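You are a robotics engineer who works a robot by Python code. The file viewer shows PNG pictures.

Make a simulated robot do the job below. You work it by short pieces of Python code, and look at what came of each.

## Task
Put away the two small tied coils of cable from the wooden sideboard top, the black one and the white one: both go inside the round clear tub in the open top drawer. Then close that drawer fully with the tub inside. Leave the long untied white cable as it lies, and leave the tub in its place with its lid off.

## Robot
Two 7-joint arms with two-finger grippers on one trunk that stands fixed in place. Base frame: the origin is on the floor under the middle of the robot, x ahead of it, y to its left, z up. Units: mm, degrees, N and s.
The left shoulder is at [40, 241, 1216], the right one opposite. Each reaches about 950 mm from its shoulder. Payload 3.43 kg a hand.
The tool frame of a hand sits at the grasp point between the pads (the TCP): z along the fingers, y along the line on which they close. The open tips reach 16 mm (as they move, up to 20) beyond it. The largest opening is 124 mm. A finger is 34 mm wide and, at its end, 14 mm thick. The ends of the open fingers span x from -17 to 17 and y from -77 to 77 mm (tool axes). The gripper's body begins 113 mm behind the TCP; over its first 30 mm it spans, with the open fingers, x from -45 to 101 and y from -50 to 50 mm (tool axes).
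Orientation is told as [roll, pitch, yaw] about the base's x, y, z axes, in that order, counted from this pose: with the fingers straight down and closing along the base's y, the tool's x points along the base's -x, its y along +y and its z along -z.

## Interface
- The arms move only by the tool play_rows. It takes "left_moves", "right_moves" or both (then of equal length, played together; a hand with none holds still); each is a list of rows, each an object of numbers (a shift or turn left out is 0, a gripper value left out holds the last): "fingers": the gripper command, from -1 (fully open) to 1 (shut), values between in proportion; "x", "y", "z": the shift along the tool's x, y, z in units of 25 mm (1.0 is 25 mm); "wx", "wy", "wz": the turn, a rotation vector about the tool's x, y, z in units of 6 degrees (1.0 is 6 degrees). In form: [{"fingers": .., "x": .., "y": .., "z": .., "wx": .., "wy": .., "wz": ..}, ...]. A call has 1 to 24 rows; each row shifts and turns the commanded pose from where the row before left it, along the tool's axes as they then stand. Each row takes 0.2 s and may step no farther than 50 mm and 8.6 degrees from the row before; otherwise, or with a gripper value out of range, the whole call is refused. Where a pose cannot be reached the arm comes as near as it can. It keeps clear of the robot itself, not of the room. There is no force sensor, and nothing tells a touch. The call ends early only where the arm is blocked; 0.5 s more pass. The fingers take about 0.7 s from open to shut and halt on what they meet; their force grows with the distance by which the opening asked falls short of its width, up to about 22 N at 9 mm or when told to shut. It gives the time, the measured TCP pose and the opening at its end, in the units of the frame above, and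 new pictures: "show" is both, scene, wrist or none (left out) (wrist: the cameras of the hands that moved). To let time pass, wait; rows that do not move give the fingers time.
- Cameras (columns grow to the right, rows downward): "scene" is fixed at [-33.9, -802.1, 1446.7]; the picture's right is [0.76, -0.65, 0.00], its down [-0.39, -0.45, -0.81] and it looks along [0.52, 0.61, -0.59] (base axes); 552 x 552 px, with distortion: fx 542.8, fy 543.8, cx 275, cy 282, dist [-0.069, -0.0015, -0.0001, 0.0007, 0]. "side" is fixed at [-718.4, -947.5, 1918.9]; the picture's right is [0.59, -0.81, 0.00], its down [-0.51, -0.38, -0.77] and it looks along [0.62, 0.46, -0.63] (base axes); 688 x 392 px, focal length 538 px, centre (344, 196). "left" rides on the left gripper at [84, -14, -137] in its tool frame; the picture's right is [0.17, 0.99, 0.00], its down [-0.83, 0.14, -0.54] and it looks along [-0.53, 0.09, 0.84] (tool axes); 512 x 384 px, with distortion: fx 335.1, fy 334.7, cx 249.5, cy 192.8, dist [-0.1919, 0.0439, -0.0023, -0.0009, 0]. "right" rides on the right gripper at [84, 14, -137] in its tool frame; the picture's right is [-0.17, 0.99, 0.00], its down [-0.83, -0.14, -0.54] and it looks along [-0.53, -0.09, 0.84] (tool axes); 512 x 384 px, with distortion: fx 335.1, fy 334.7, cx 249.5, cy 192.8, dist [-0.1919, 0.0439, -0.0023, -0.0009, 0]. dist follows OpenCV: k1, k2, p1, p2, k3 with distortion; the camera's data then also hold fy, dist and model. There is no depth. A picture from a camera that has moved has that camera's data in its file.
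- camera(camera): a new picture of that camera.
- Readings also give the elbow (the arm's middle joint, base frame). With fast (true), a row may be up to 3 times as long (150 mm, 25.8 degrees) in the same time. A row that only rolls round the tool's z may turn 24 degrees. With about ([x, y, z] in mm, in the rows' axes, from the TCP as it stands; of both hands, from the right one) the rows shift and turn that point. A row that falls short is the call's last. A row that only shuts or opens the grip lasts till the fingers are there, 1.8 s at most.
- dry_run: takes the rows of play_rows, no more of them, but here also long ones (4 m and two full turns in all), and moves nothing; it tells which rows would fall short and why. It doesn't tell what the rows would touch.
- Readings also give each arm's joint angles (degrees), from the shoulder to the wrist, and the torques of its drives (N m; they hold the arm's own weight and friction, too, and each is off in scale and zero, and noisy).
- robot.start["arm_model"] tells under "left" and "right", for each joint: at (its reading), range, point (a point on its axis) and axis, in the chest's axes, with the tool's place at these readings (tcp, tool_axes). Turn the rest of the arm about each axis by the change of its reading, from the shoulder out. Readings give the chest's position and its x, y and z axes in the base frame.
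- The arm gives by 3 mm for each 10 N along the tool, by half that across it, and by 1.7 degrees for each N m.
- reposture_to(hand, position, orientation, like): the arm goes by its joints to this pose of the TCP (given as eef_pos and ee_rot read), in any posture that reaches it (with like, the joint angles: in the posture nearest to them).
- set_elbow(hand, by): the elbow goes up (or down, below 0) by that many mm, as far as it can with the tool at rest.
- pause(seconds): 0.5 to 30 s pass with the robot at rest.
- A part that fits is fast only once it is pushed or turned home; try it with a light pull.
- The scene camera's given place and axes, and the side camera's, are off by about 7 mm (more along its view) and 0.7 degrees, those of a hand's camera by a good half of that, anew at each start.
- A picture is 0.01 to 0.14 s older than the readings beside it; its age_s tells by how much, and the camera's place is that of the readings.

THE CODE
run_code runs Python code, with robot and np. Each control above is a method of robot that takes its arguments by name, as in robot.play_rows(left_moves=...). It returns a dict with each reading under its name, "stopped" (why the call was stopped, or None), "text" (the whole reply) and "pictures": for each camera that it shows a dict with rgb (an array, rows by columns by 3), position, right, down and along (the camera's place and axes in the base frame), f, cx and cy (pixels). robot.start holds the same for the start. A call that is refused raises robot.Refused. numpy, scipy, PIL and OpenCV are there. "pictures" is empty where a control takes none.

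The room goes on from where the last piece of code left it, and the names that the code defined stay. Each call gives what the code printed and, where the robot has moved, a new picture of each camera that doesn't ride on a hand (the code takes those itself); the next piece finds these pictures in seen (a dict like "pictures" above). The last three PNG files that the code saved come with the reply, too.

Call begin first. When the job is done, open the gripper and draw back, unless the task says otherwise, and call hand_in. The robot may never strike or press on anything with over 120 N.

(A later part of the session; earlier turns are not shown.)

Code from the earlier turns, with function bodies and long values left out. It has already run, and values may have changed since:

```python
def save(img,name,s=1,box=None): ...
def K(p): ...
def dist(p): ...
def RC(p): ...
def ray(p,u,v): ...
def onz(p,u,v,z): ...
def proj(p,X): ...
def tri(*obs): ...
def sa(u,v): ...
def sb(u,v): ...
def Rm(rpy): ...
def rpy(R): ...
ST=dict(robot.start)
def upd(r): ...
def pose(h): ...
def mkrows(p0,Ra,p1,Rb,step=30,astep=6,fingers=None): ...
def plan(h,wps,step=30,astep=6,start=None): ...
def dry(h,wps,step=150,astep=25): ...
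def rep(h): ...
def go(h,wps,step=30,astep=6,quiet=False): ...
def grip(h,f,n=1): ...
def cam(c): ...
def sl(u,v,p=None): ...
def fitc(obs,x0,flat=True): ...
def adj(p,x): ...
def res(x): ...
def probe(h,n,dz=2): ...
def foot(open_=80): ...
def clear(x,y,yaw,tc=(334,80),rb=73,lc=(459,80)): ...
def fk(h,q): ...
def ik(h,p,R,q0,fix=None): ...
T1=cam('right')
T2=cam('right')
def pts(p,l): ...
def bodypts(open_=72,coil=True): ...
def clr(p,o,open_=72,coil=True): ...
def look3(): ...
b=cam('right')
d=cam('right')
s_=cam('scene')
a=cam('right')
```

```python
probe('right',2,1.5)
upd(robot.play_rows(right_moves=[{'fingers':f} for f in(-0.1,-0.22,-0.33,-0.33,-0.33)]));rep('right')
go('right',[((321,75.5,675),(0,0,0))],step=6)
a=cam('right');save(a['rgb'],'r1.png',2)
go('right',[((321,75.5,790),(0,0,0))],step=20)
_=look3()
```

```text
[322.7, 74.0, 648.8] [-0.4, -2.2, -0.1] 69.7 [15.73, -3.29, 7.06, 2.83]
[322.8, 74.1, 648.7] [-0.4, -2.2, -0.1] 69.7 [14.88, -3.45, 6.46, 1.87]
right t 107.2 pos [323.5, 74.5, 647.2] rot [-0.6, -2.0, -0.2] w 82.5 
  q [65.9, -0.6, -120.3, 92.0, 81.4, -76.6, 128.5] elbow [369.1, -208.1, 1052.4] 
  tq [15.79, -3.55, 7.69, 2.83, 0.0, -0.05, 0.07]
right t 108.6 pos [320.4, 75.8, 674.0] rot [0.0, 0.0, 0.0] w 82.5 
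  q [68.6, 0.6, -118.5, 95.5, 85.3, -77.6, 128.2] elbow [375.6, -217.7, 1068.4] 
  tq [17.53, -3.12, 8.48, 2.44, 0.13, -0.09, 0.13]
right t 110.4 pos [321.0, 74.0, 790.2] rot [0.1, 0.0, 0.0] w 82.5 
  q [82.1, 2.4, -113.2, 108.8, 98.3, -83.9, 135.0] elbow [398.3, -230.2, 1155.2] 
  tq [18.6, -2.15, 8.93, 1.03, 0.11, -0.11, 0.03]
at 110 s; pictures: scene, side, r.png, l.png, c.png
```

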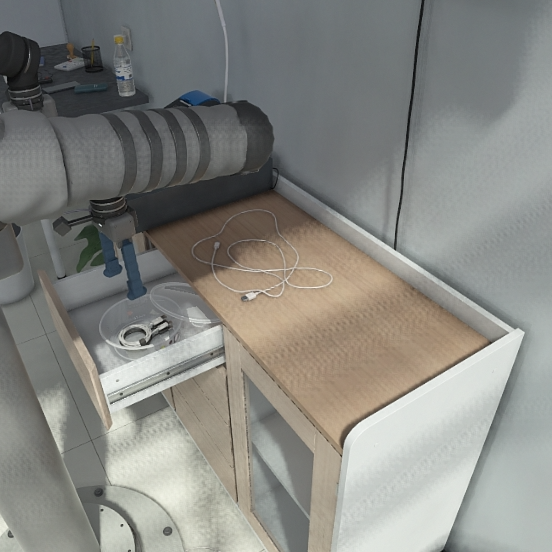

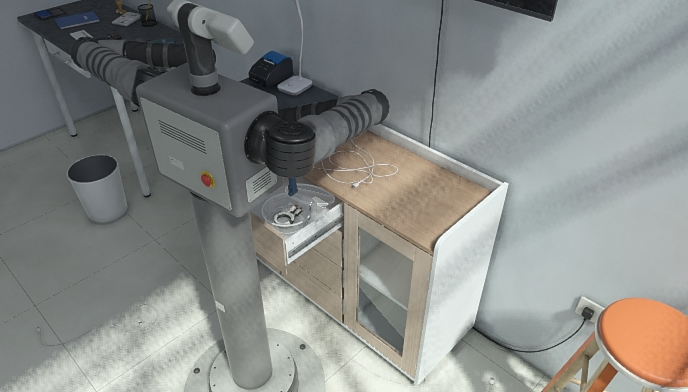

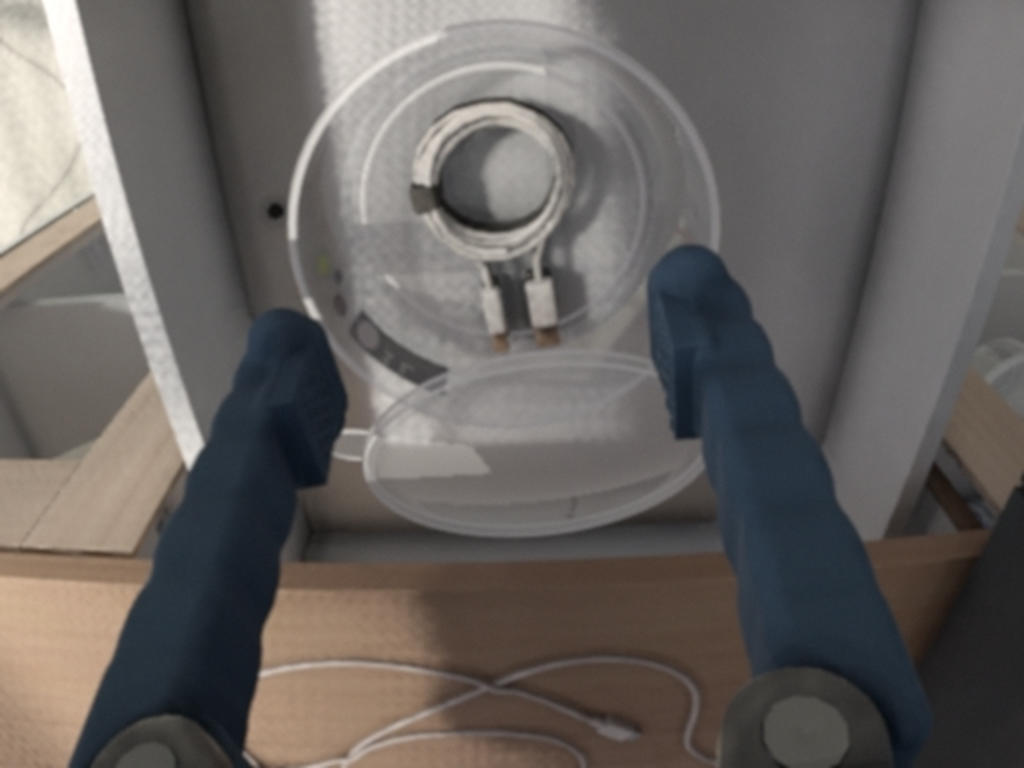

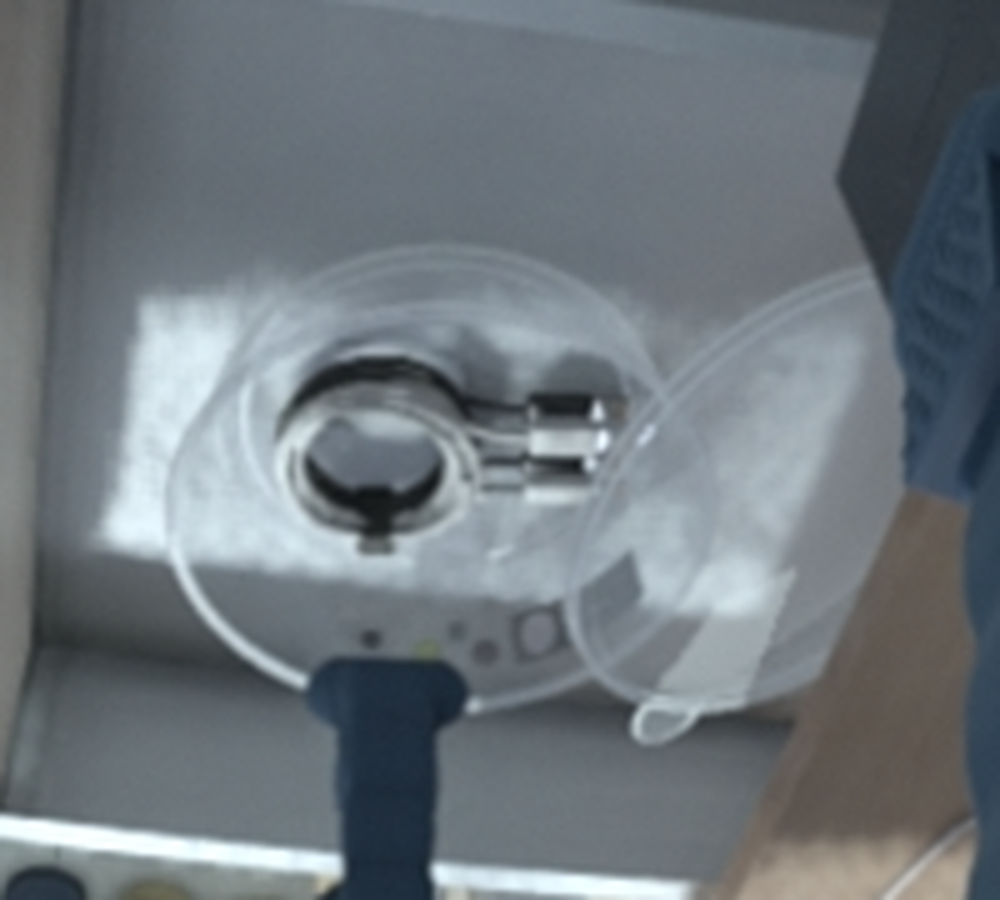

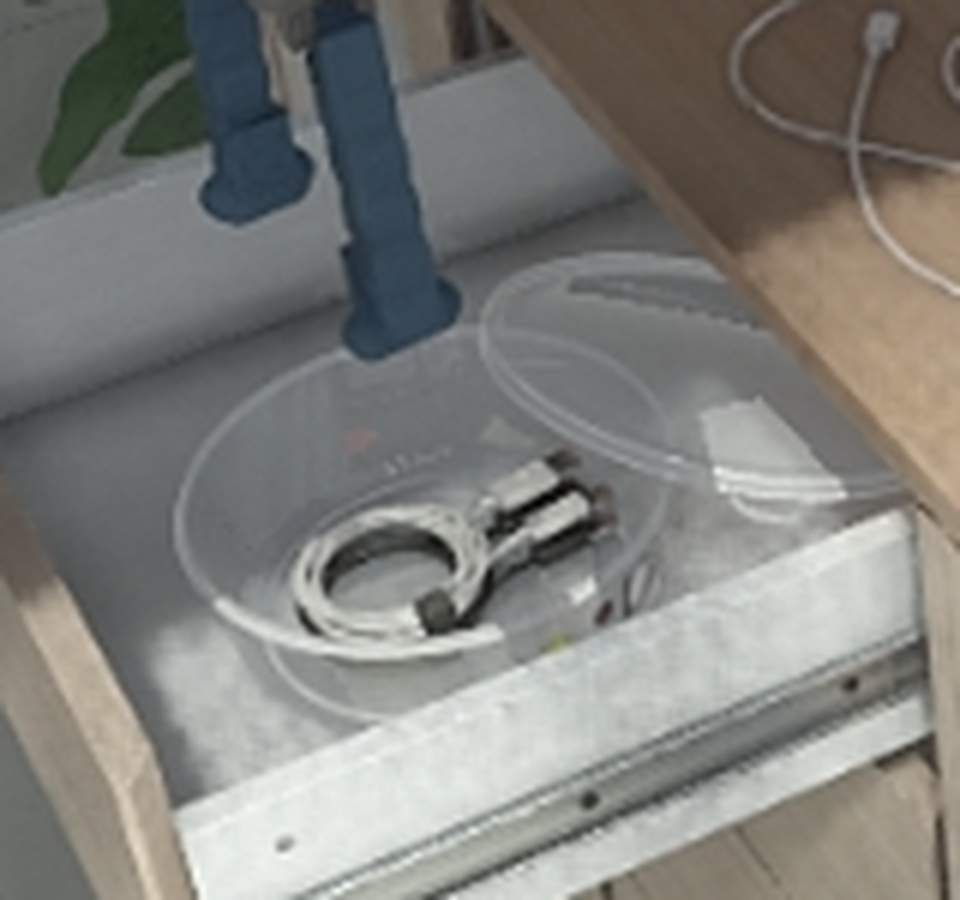

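```python
A=np.radians(-8.2);U=np.array([np.cos(A),np.sin(A),0]);V=np.array([-np.sin(A),np.cos(A),0])
def uv(u,v,z): return U*u+V*v+np.array([0,0,z])
def touv(p): return np.round([p@U,p@V,p[2]],1)
go('right',[((340,0,850),(0,0,20)),((400,-260,860),(0,0,82))])
a=cam('right');save(a['rgb'],'r.png',2);RD=a
for pit in(-12,-20,-28):
    print(pit)
    dry('left',[((250,330,900),(0,0,-70)),(uv(170,200,830),(0,pit,-8.2)),(uv(135,180,780),(0,pit,-8.2)),(uv(135,180,700),(0,pit,-8.2)),(uv(430,180,700),(0,pit,-8.2))])
```

```text
right t 113.9 pos [400.6, -258.8, 858.2] rot [-0.1, -0.3, 82.2] w 82.5 
  q [85.6, 60.2, -105.1, 125.3, 103.6, -90.2, 11.5] elbow [246.5, -546.1, 1189.6] 
  tq [15.3, 0.64, 8.4, 1.42, -0.07, -0.09, 0.16]
-12
left hand would fall short: row 1, 2, 3, 4, 5, 6, 7, 8 (row 1: joint 4 at its end (1 is at the shoulder); short by 10.0 mm and 3.0 degrees; another posture of the arm reaches the last pose)
-20
left hand would fall short: row 1, 2, 3, 4, 5, 6, 7, 8 (row 1: joint 4 at its end (1 is at the shoulder); short by 10.0 mm and 3.0 degrees; another posture of the arm reaches the last pose)
-28
left hand would fall short: row 1, 2, 3, 4, 5, 6, 7, 8 (row 1: joint 4 at its end (1 is at the shoulder); short by 10.0 mm and 3.0 degrees; another posture of the arm reaches the last pose)
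at 114 s; pictures: scene, side, r.png
```

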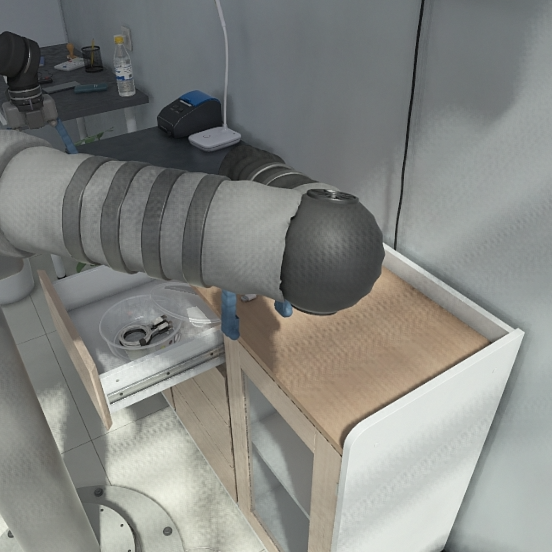

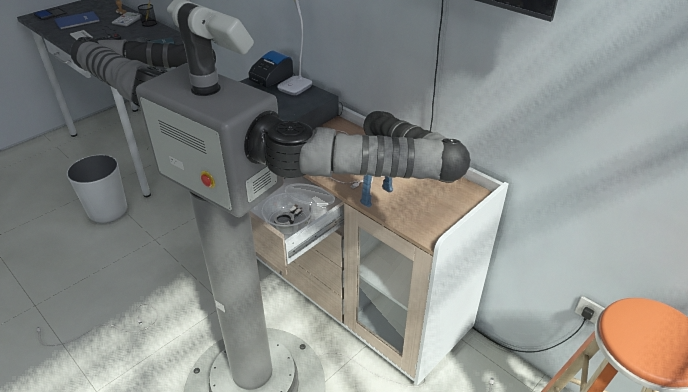

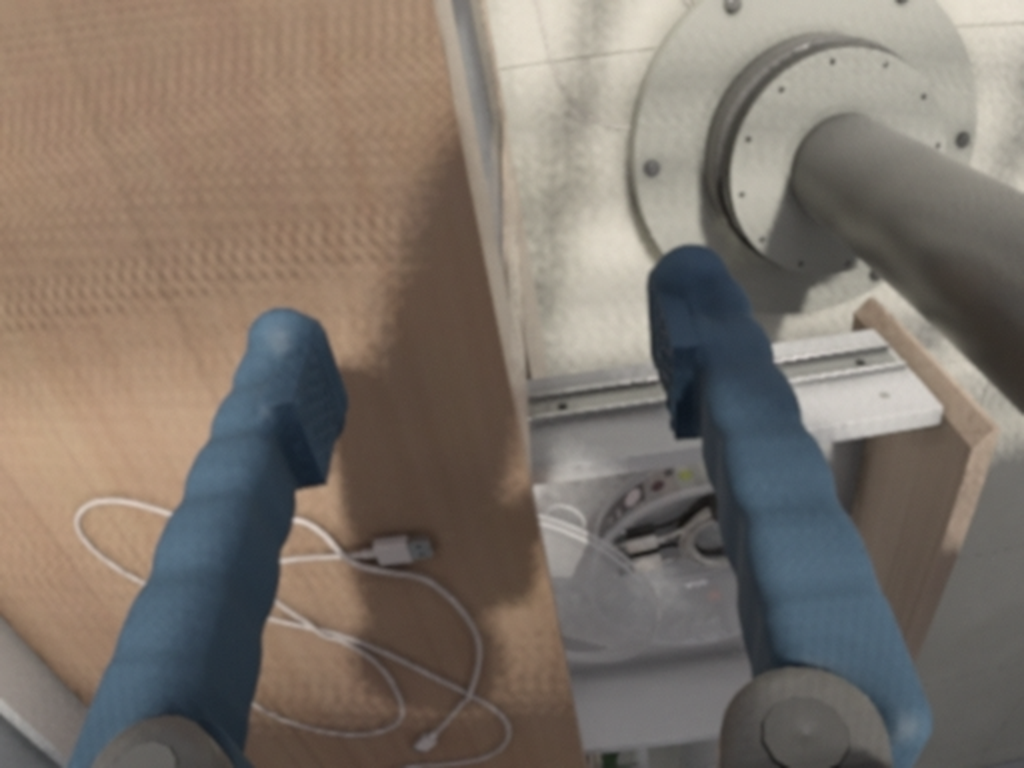

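```python
print('front',[touv(onz(*x,732)) for x in pts(RD,[(998,428),(975,447),(958,550)])])
print('leaf',tri(*pts(T1,[(568,657)]),*pts(T2,[(555,610)])))
for pit,v in[(0,110),(-10,110),(-20,110),(-10,150)]:
    print(pit,v)
    dry('right',[((300,-170,820),(0,0,30)),(uv(200,0,780),(0,0,-8.2)),(uv(140,v,770),(0,pit,-8.2)),(uv(138,v,695),(0,pit,-8.2)),(uv(430,v,695),(0,pit,-8.2))])
for pit in(0,-12,-20):
    print('L',pit)
    dry('left',[((290,420,880),(0,0,-70)),((190,430,720),(0,pit,-8.2)),(uv(130,420,695),(0,pit,-8.2)),(uv(135,200,695),(0,pit,-8.2)),(uv(430,200,695),(0,pit,-8.2))])
```

```text
front [array([177.3, -37.6, 732. ]), array([189.4, -26.4, 732. ]), array([175.9,  63. , 732. ])]
leaf (array([429.5, 704.6, 419. ]), [1.2, 1.2])
0 110
right hand would fall short: row 6 (row 6: joint 7 at its end (1 is at the shoulder); short by 30.0 mm and 0.0 degrees; another posture of the arm reaches the last pose)
-10 110
right hand would fall short: row 6, 7 (row 6: joint 7 at its end (1 is at the shoulder); short by 93.0 mm and 8.0 degrees; another posture of the arm reaches the last pose)
-20 110
right hand would fall short: row 6, 7, 8 (row 6: the arm would meet the robot's body; short by 106.0 mm and 17.0 degrees; another posture of the arm reaches the last pose)
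-10 150
right hand would fall short: row 6, 7, 8 (row 6: joint 7 at its end (1 is at the shoulder); short by 37.0 mm and 2.0 degrees; another posture of the arm reaches the last pose)
L 0
every row is in reach
L -12
every row is in reach
L -20
every row is in reach
at 114 s; pictures: scene, side
```

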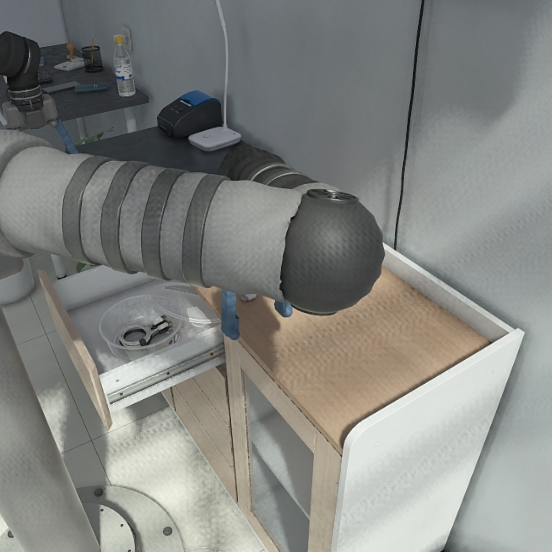

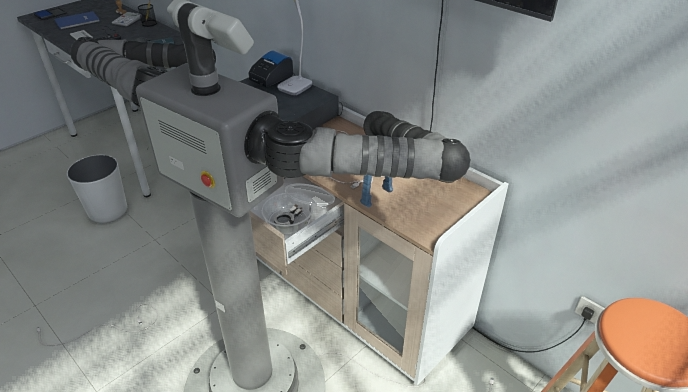

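```python
OP=(0,-20,-8.2)
dry('left',[((290,420,880),(0,0,-70)),((190,430,720),OP),(uv(130,420,695),OP),(uv(130,180,695),OP),(uv(430,180,695),OP)],step=100)
grip('left',0.2)
go('left',[((290,420,880),(0,0,-70)),((190,430,720),OP),(uv(128,420,695),OP)],step=22,astep=5)
a=cam('left');save(a['rgb'],'l.png',2);LD=a
```

```text
every row is in reach
left t 115.1 pos [309.6, 370.0, 928.6] rot [0.4, 0.0, -98.0] w 49.1 
  q [60.6, 89.2, -69.2, 139.8, 114.6, -102.1, -15.4] elbow [78.9, 606.5, 1208.9] 
  tq [9.12, 5.21, 7.74, -0.71, 0.14, 0.13, 0.19]
left t 119.9 pos [185.4, 398.4, 696.7] rot [-0.1, -19.8, -8.0] w 49.1 
  q [54.5, 91.0, -131.6, 132.5, 1.5, -45.7, 101.5] elbow [41.6, 609.2, 1188.2] 
  tq [2.46, 6.25, 2.32, 2.62, -0.08, 0.0, 0.13]
at 120 s; pictures: scene, side, l.png
```

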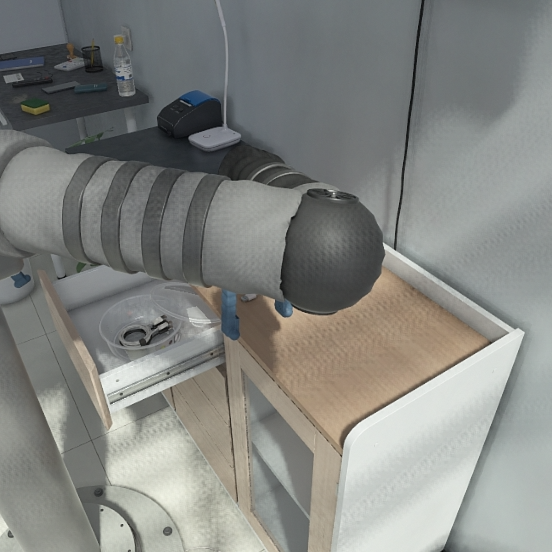

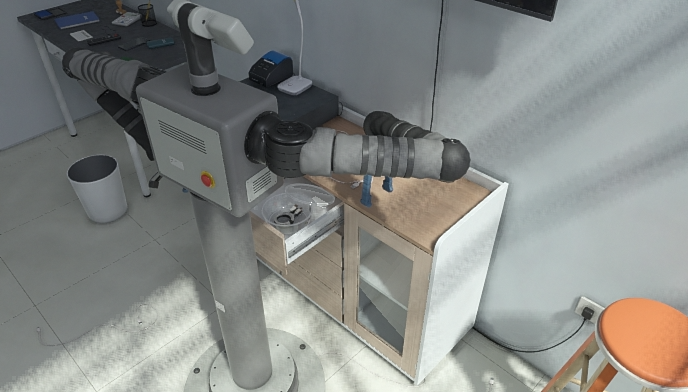

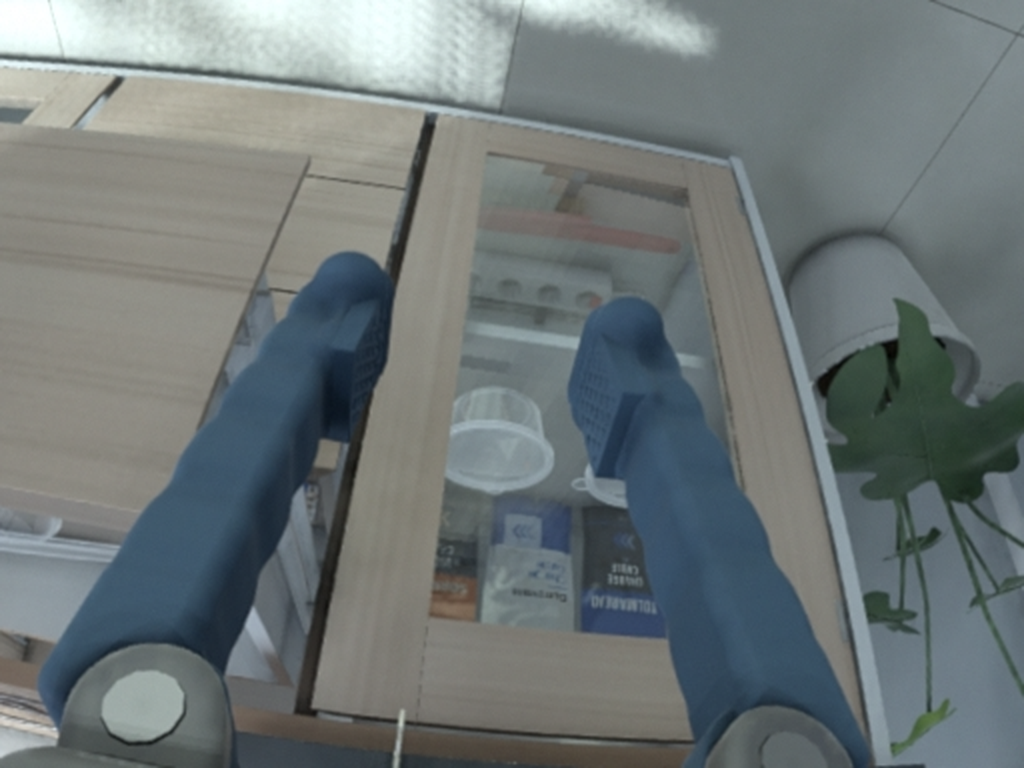

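```python
dry('left',[(uv(128,180,695),OP),(uv(430,180,695),OP)],step=50)
go('left',[(uv(128,185,695),OP)],step=20)
print(touv(pose('left')[0]))
a=cam('left');save(a['rgb'],'l.png',2)
b=cam('right');save(b['rgb'],'r.png',2)
```

```text
every row is in reach
left t 122.8 pos [151.5, 164.8, 694.0] rot [0.3, -19.8, -8.4] w 49.1 
  q [26.4, 48.6, -112.4, 139.9, 24.0, -108.4, 131.3] elbow [148.5, 498.2, 976.5] 
  tq [4.92, 3.65, 2.23, 5.65, -0.32, -0.11, 0.19]
[126.4 184.7 694. ]
at 123 s; pictures: scene, side, l.png, r.png
```

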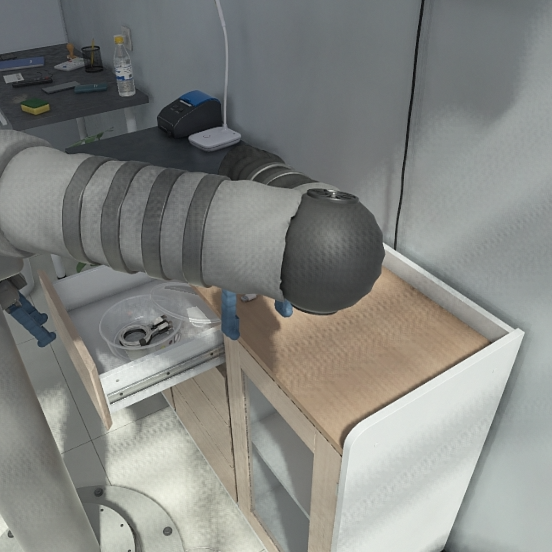

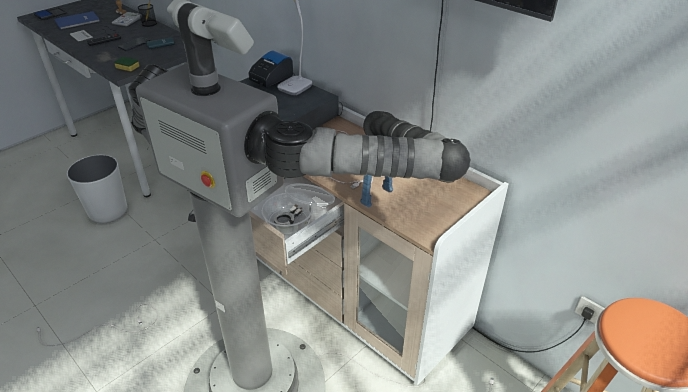

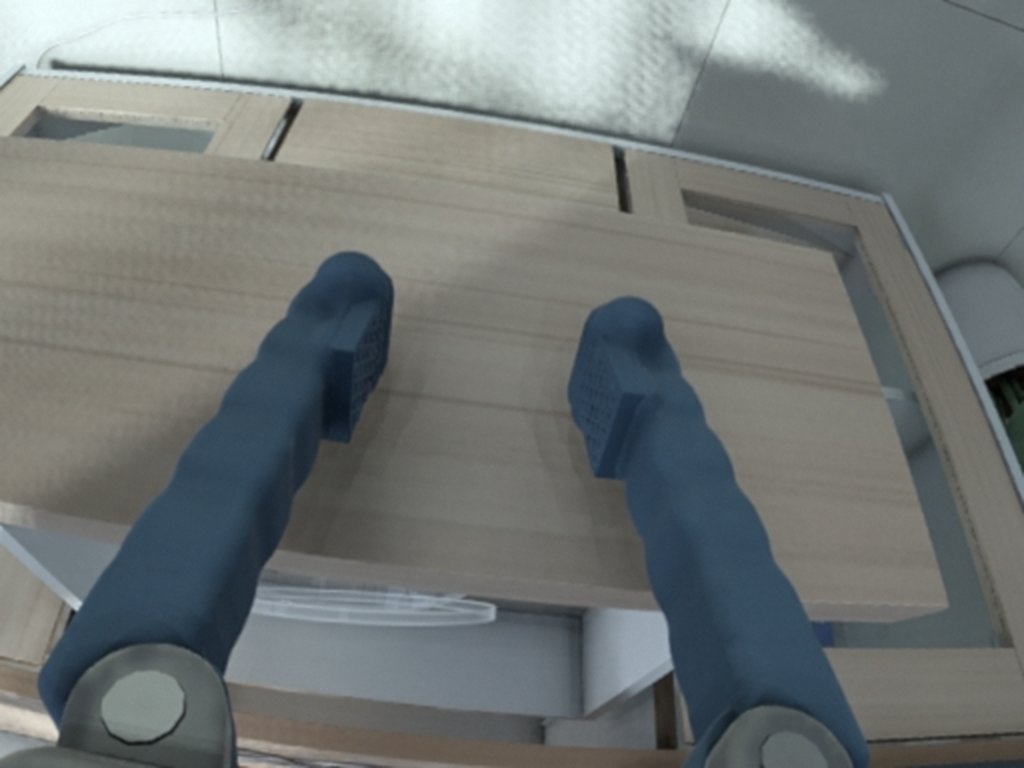

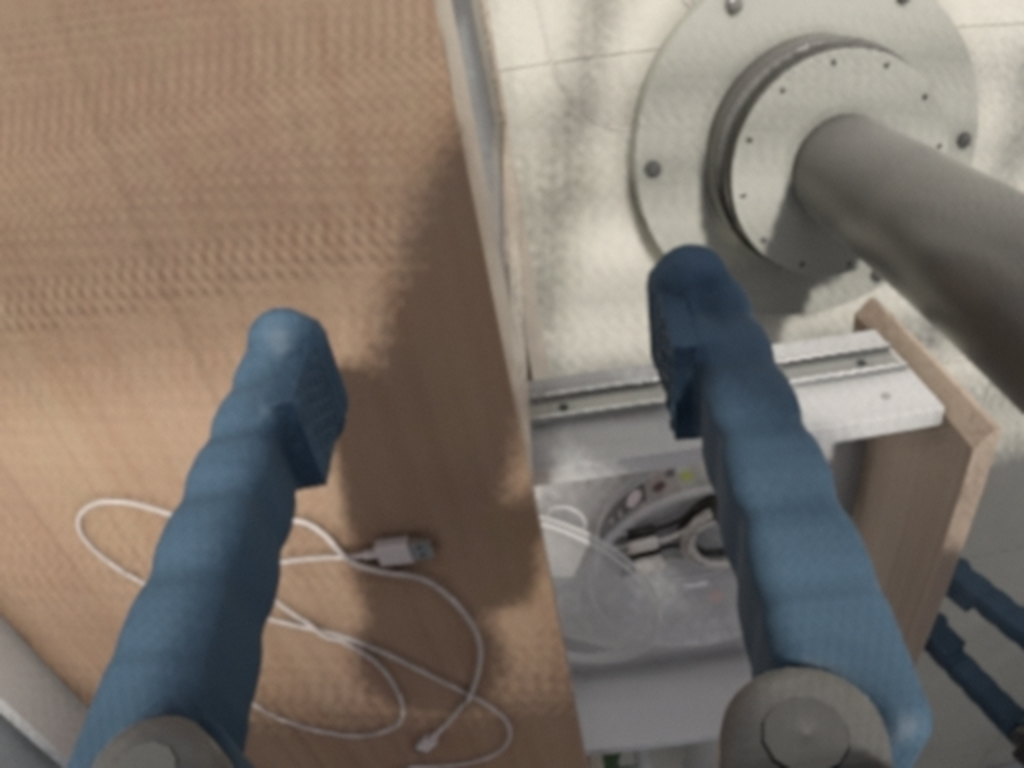

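```python
go('left',[(uv(148,185,695),OP)],step=6)
go('left',[(uv(172,185,695),OP)],step=2.5);print(touv(pose('left')[0]))
go('left',[(uv(235,185,695),OP)],step=5);print(touv(pose('left')[0]))
a=cam('left');save(a['rgb'],'l.png',2)
b=cam('right');save(b['rgb'],'r.png',2)
s_=cam('scene');save(s_['rgb'],'c.png',5,(30,240,250,440))
```

```text
left t 123.9 pos [173.2, 162.6, 694.4] rot [0.0, -20.0, -8.2] w 49.1 
  q [29.4, 48.7, -111.6, 139.5, 26.1, -106.4, 130.1] elbow [159.2, 499.3, 981.3] 
  tq [7.52, 3.04, 3.6, 4.47, -0.73, -0.38, -0.03]
left t 126.3 pos [196.1, 157.6, 694.5] rot [-0.1, -20.0, -8.1] w 49.1 
  q [32.7, 47.8, -110.2, 138.4, 29.9, -104.7, 128.8] elbow [174.6, 493.7, 982.5] 
  tq [9.87, 3.32, 4.46, 5.06, -1.13, -0.32, 0.07]
[171.6 184.  694.5]
left t 129.3 pos [259.3, 150.0, 695.6] rot [0.0, -20.1, -8.1] w 49.1 
  q [39.4, 46.6, -105.8, 134.5, 37.7, -99.2, 123.1] elbow [204.3, 487.4, 1000.5] 
  tq [12.3, 1.82, 6.01, 4.46, -0.86, -0.2, 0.01]
[235.3 185.5 695.6]
at 129 s; pictures: scene, side, l.png, r.png, c.png
```

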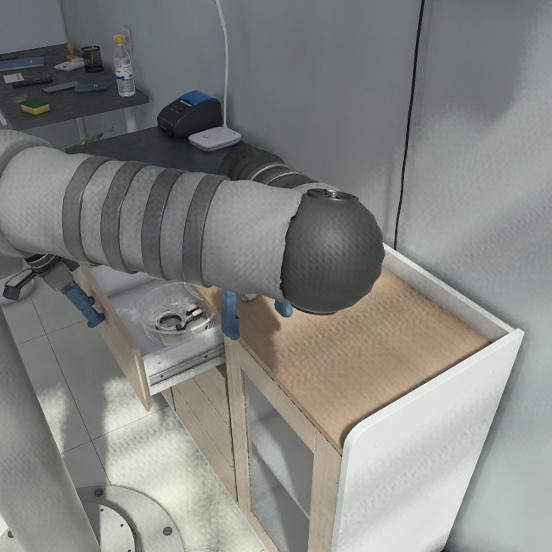

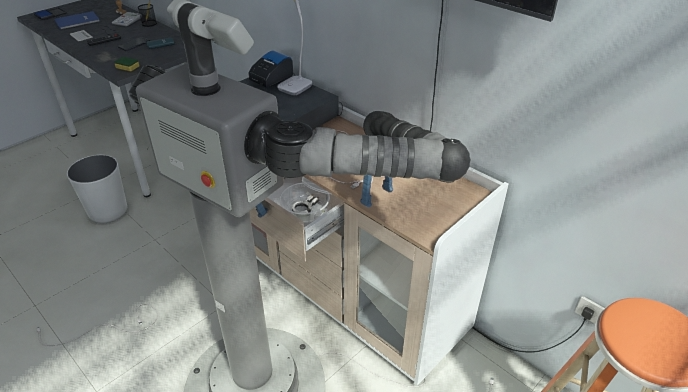

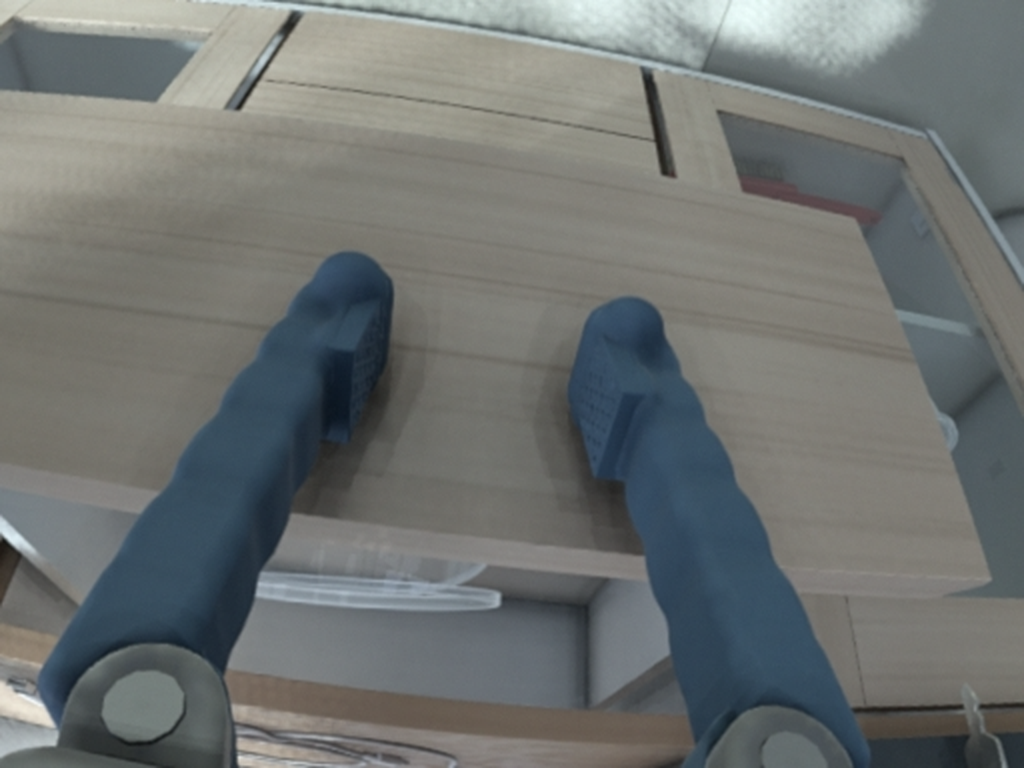

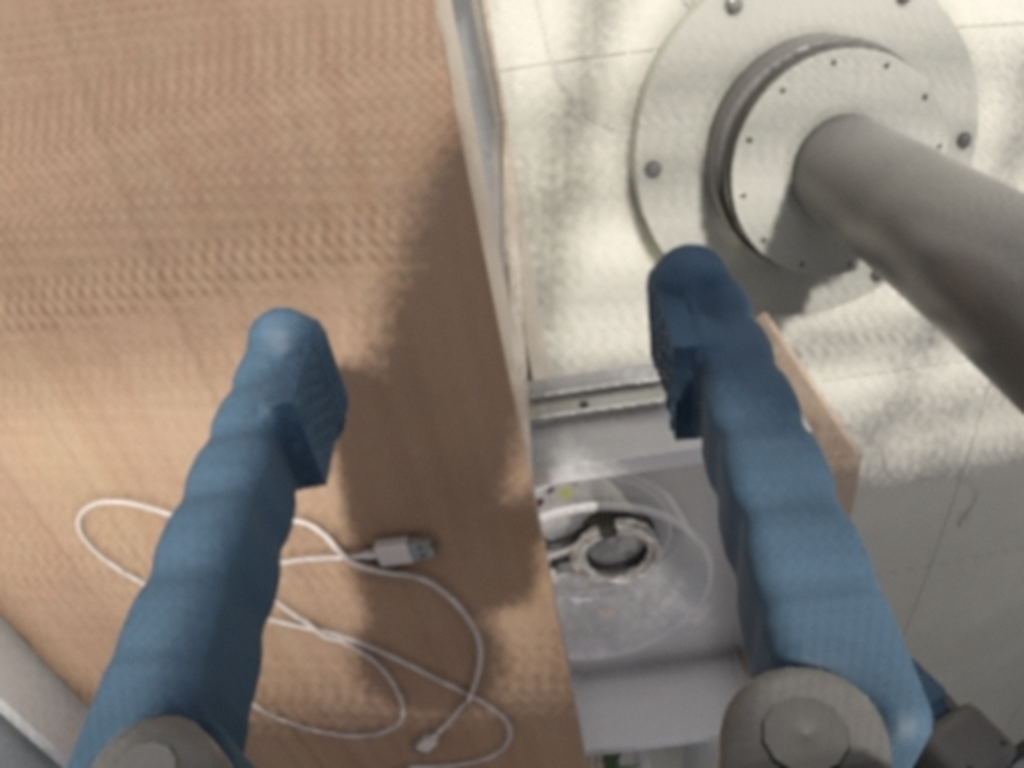

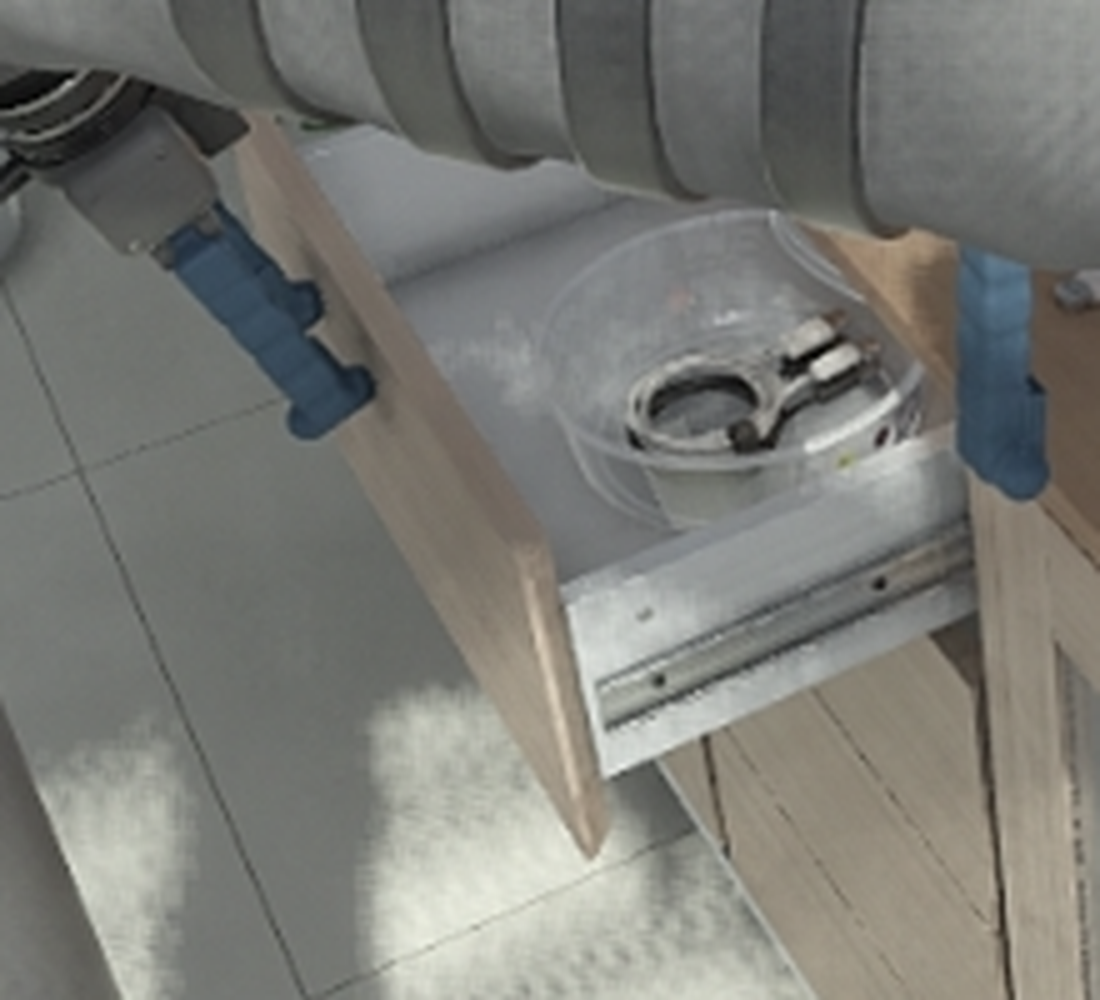

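```python
go('left',[(uv(320,185,695),OP)],step=6);print(touv(pose('left')[0]))
s_=cam('scene');save(s_['rgb'],'c.png',5,(30,240,250,440))
go('left',[(uv(396,185,695),OP)],step=5);print(touv(pose('left')[0]))
a=cam('left');save(a['rgb'],'l.png',2)
b=cam('right');save(b['rgb'],'r.png',2)
```

```text
left t 132.8 pos [342.7, 137.3, 694.2] rot [0.1, -19.9, -8.3] w 49.6 
  q [47.0, 43.6, -101.2, 125.7, 46.6, -91.3, 114.1] elbow [246.2, 473.9, 1017.4] 
  tq [15.87, 0.32, 7.69, 2.99, -0.96, 0.03, -0.05]
[319.6 184.8 694.2]
left t 136.3 pos [418.7, 126.8, 694.1] rot [0.1, -19.8, -8.3] w 49.0 
  q [52.5, 39.7, -98.3, 115.5, 53.1, -84.7, 105.4] elbow [275.0, 449.6, 1028.2] 
  tq [19.89, 0.11, 9.01, 3.13, -1.04, 0.05, -0.05]
[396.3 185.2 694.1]
at 136 s; pictures: scene, side, c.png, l.png, r.png
```

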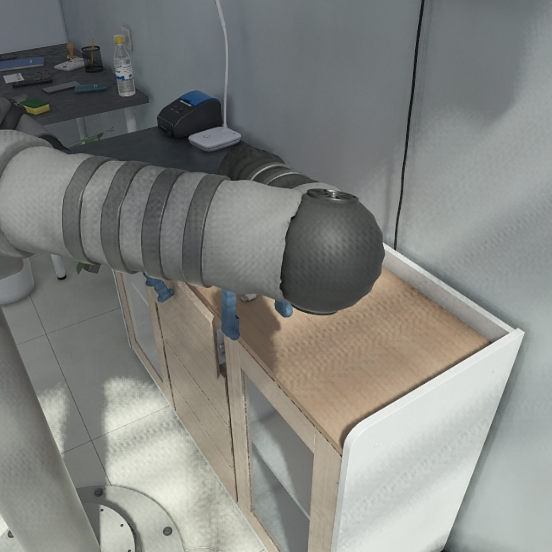

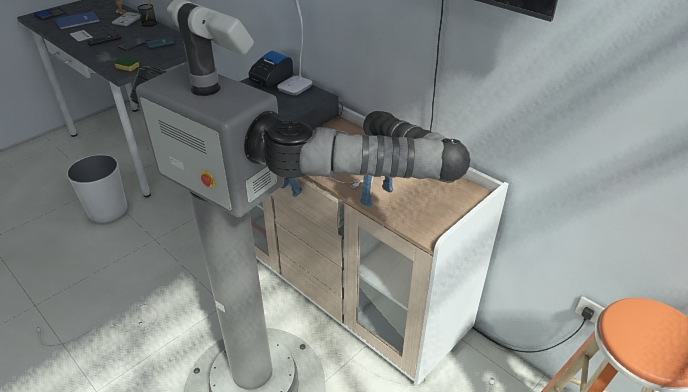

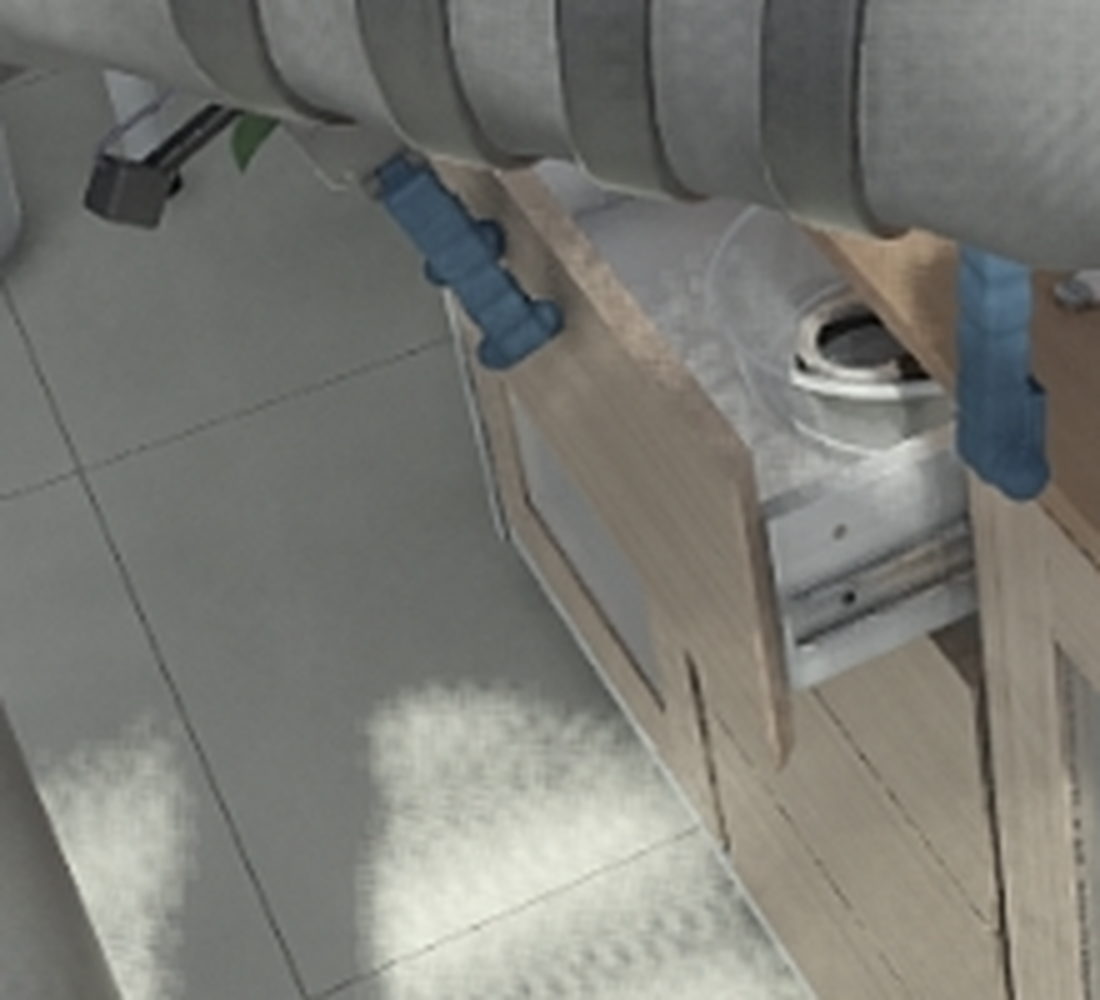

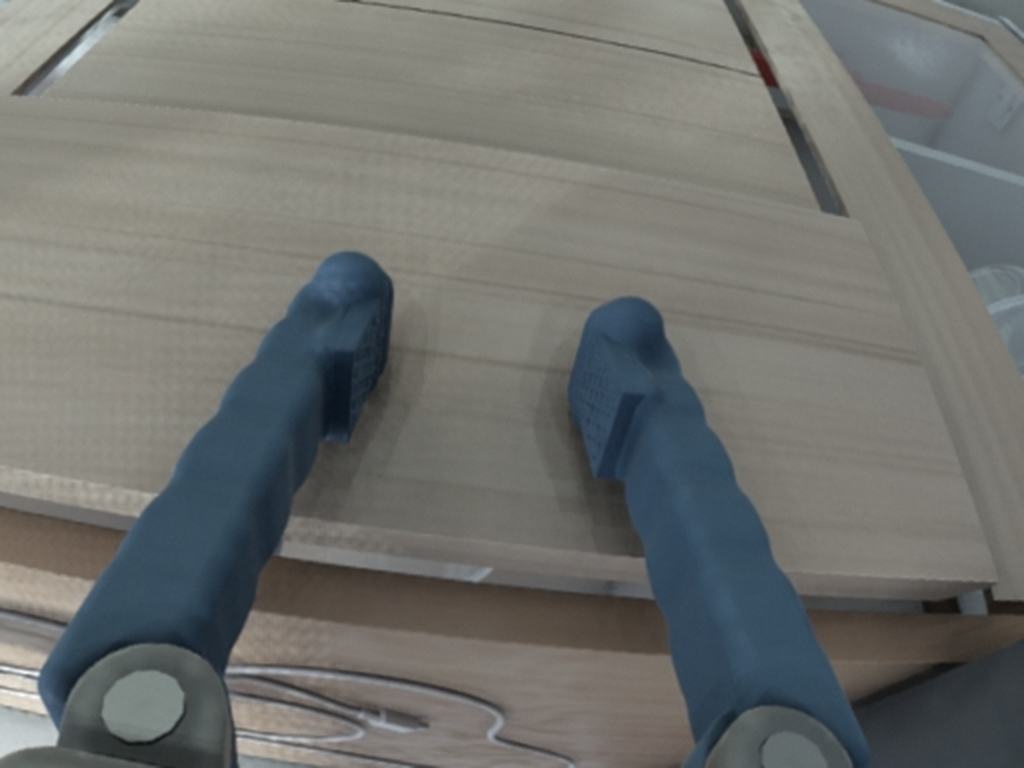

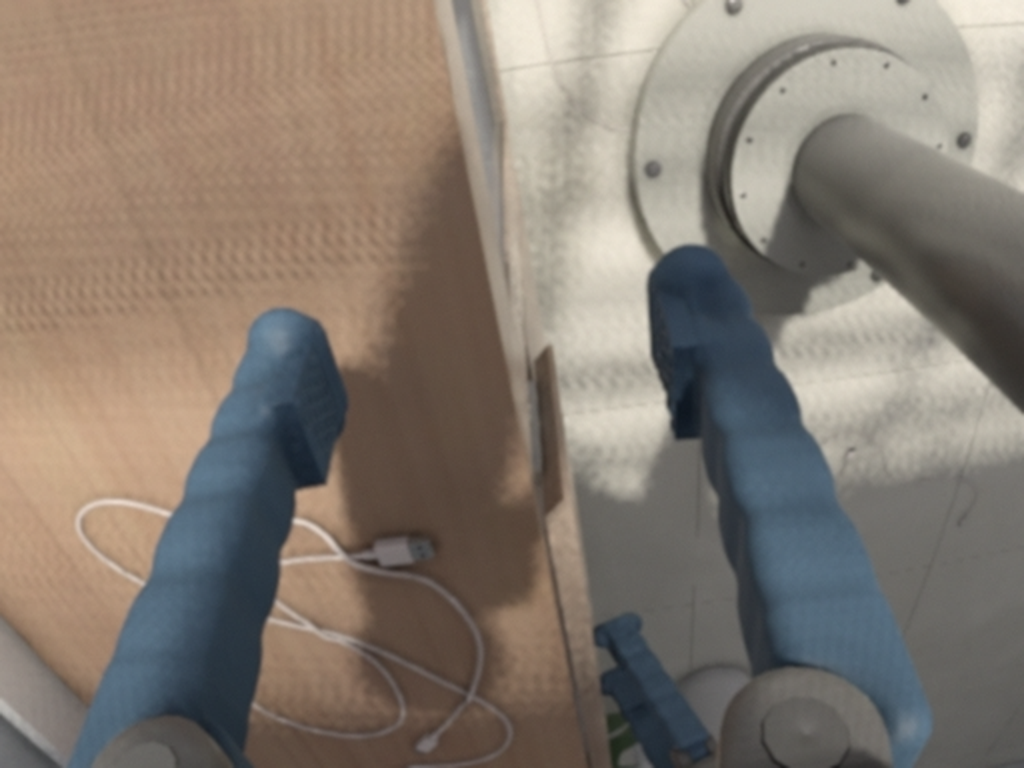

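```python
go('left',[(uv(408,185,695),OP)],step=3,quiet=True)
u0=touv(pose('left')[0])[0];print(u0,ST['left_joint torques'])
d=Rm(OP).T@U*2/25;cmd=u0
for i in range(12):
    r=upd(robot.play_rows(left_moves=[dict(x=float(d[0]),y=float(d[1]),z=float(d[2]))]));cmd+=2
    m=touv(pose('left')[0]);print(round(cmd,1),m,ST['left_ee_rot'],ST['left_joint torques'],r['stopped'])
    if cmd-m[0]>2.6 or r['stopped']:break
a=cam('left');save(a['rgb'],'l.png',2)
b=cam('right');save(b['rgb'],'r.png',2)
```

```text
410.8 [18.0, 0.09, 7.34, 2.41, -0.3, 0.1, 0.06]
412.8 [412.4 183.5 697. ] [0.1, -20.5, -8.4] [18.16, 0.22, 7.35, 2.57, -0.12, 0.19, 0.14] None
414.8 [413.5 184.8 696.8] [0.1, -20.5, -8.4] [18.36, -0.06, 7.44, 1.88, -0.21, 0.18, 0.08] None
416.8 [415.4 184.  697.3] [0.1, -20.5, -8.3] [19.33, -0.49, 8.12, 1.88, -0.78, 0.12, 0.09] None
418.8 [415.6 184.  697.4] [0.2, -20.3, -8.1] [21.35, -0.38, 9.97, 0.75, -1.4, -0.2, -0.02] None
at 140 s; pictures: scene, side, l.png, r.png
```

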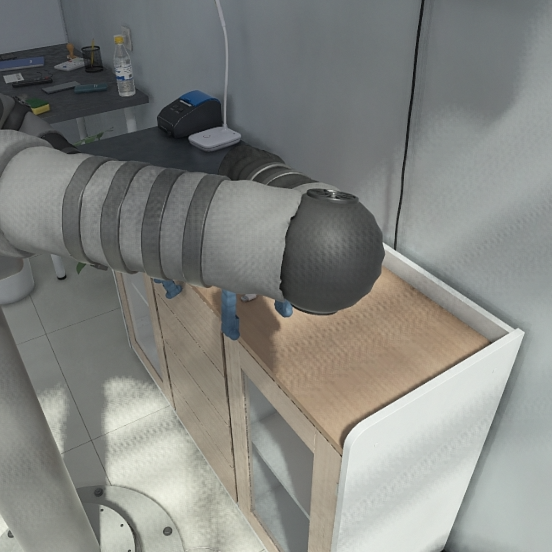

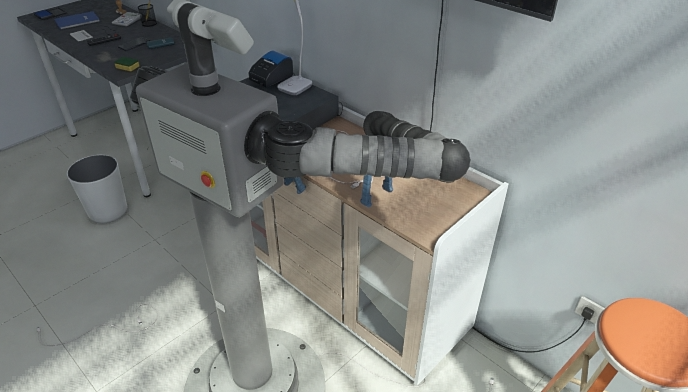

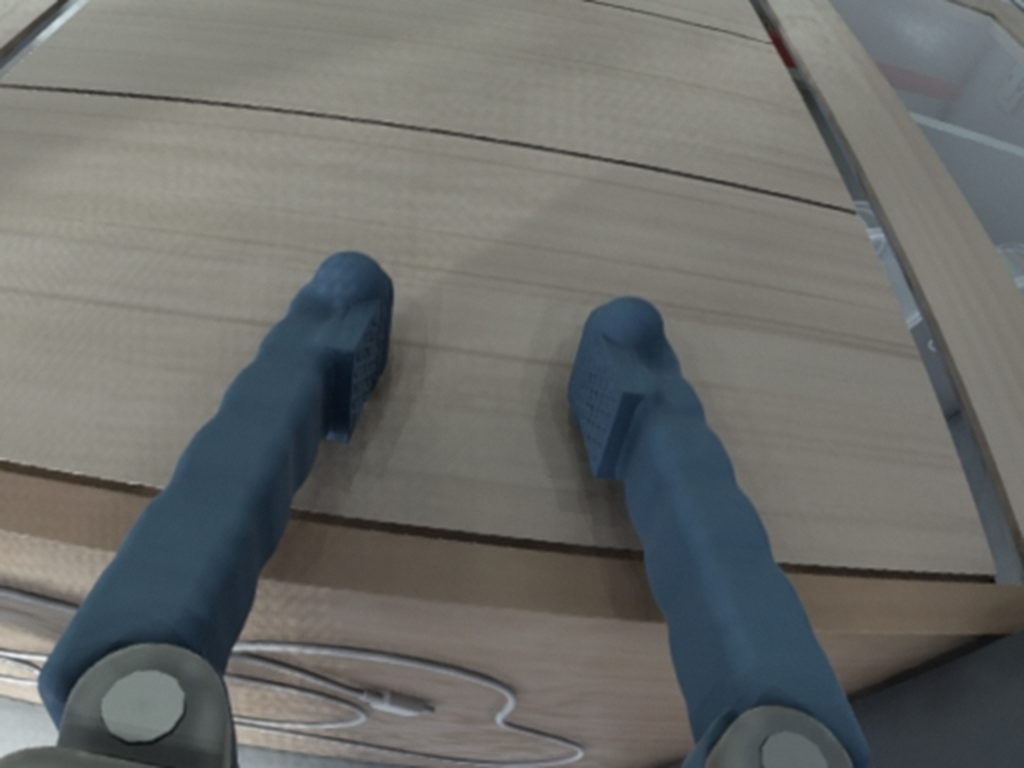

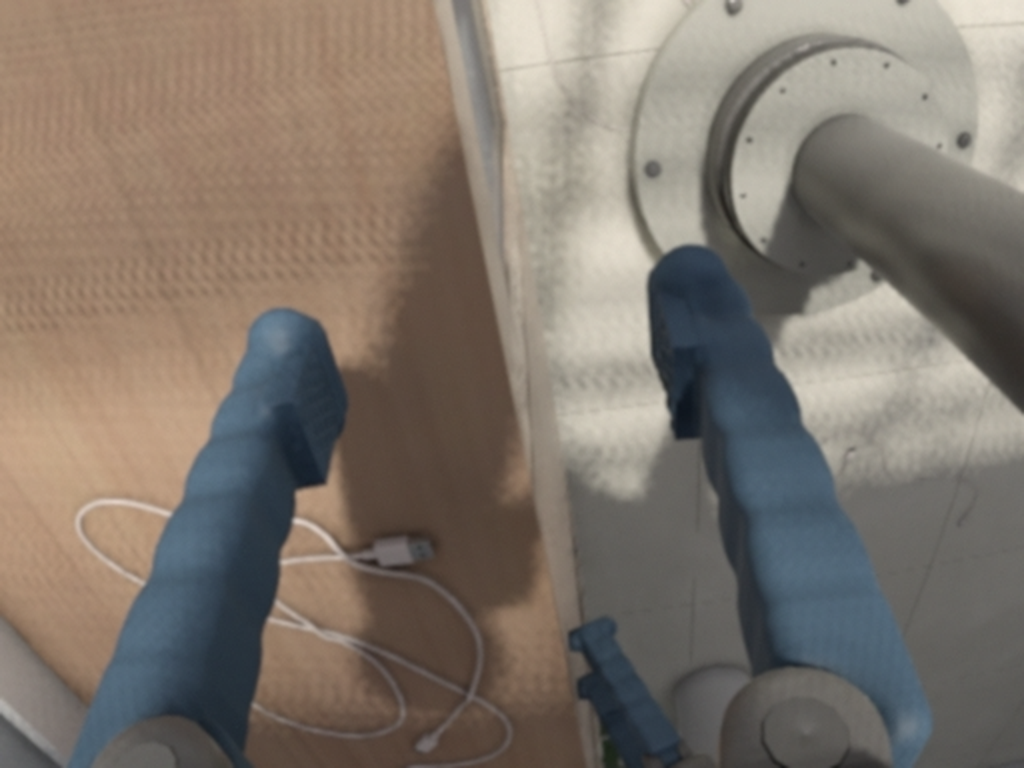

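```python
go('left',[(uv(395,185,696),OP)],step=5,quiet=True)
go('left',[(uv(300,185,730),OP)],step=20)
grip('left',-1)
go('right',[((330,-330,900),(0,0,82))]);grip('right',-1)
upd(robot.pause(seconds=3))
a=cam('left');save(a['rgb'],'l.png',2)
b=cam('right');save(b['rgb'],'r.png',2)
s_=cam('side');save(s_['rgb'],'c.png',4,(230,110,520,350))
```

```text
left t 143.4 pos [323.2, 140.8, 729.1] rot [-0.2, -19.9, -8.3] w 49.0 
  q [48.1, 45.4, -101.1, 133.0, 50.1, -98.0, 118.4] elbow [242.5, 482.2, 1029.1] 
  tq [13.2, 1.72, 5.76, 4.1, -0.17, -0.06, 0.12]
left t 144.4 pos [323.1, 141.1, 729.3] rot [-0.1, -19.9, -8.3] w 123.6 
  q [48.2, 45.5, -101.0, 133.1, 50.2, -98.0, 118.4] elbow [242.5, 482.2, 1029.1] 
  tq [12.76, 2.0, 5.87, 4.07, -0.32, 0.05, 0.1]
right t 146.0 pos [330.7, -331.1, 899.7] rot [-0.1, 0.0, 82.1] w 82.5 
  q [89.6, 79.5, -104.2, 137.8, 108.1, -96.2, 6.3] elbow [135.1, -594.3, 1206.9] 
  tq [10.18, -0.4, 7.33, 0.61, 0.13, -0.16, 0.09]
right t 147.0 pos [330.7, -331.1, 899.6] rot [-0.1, 0.1, 82.1] w 123.5 
  q [89.6, 79.4, -104.2, 137.8, 108.1, -96.3, 6.4] elbow [139.0, -597.1, 1206.5] 
  tq [9.1, 0.57, 7.43, 1.08, 0.07, -0.05, 0.08]
at 150 s; pictures: scene, side, l.png, r.png, c.png
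```

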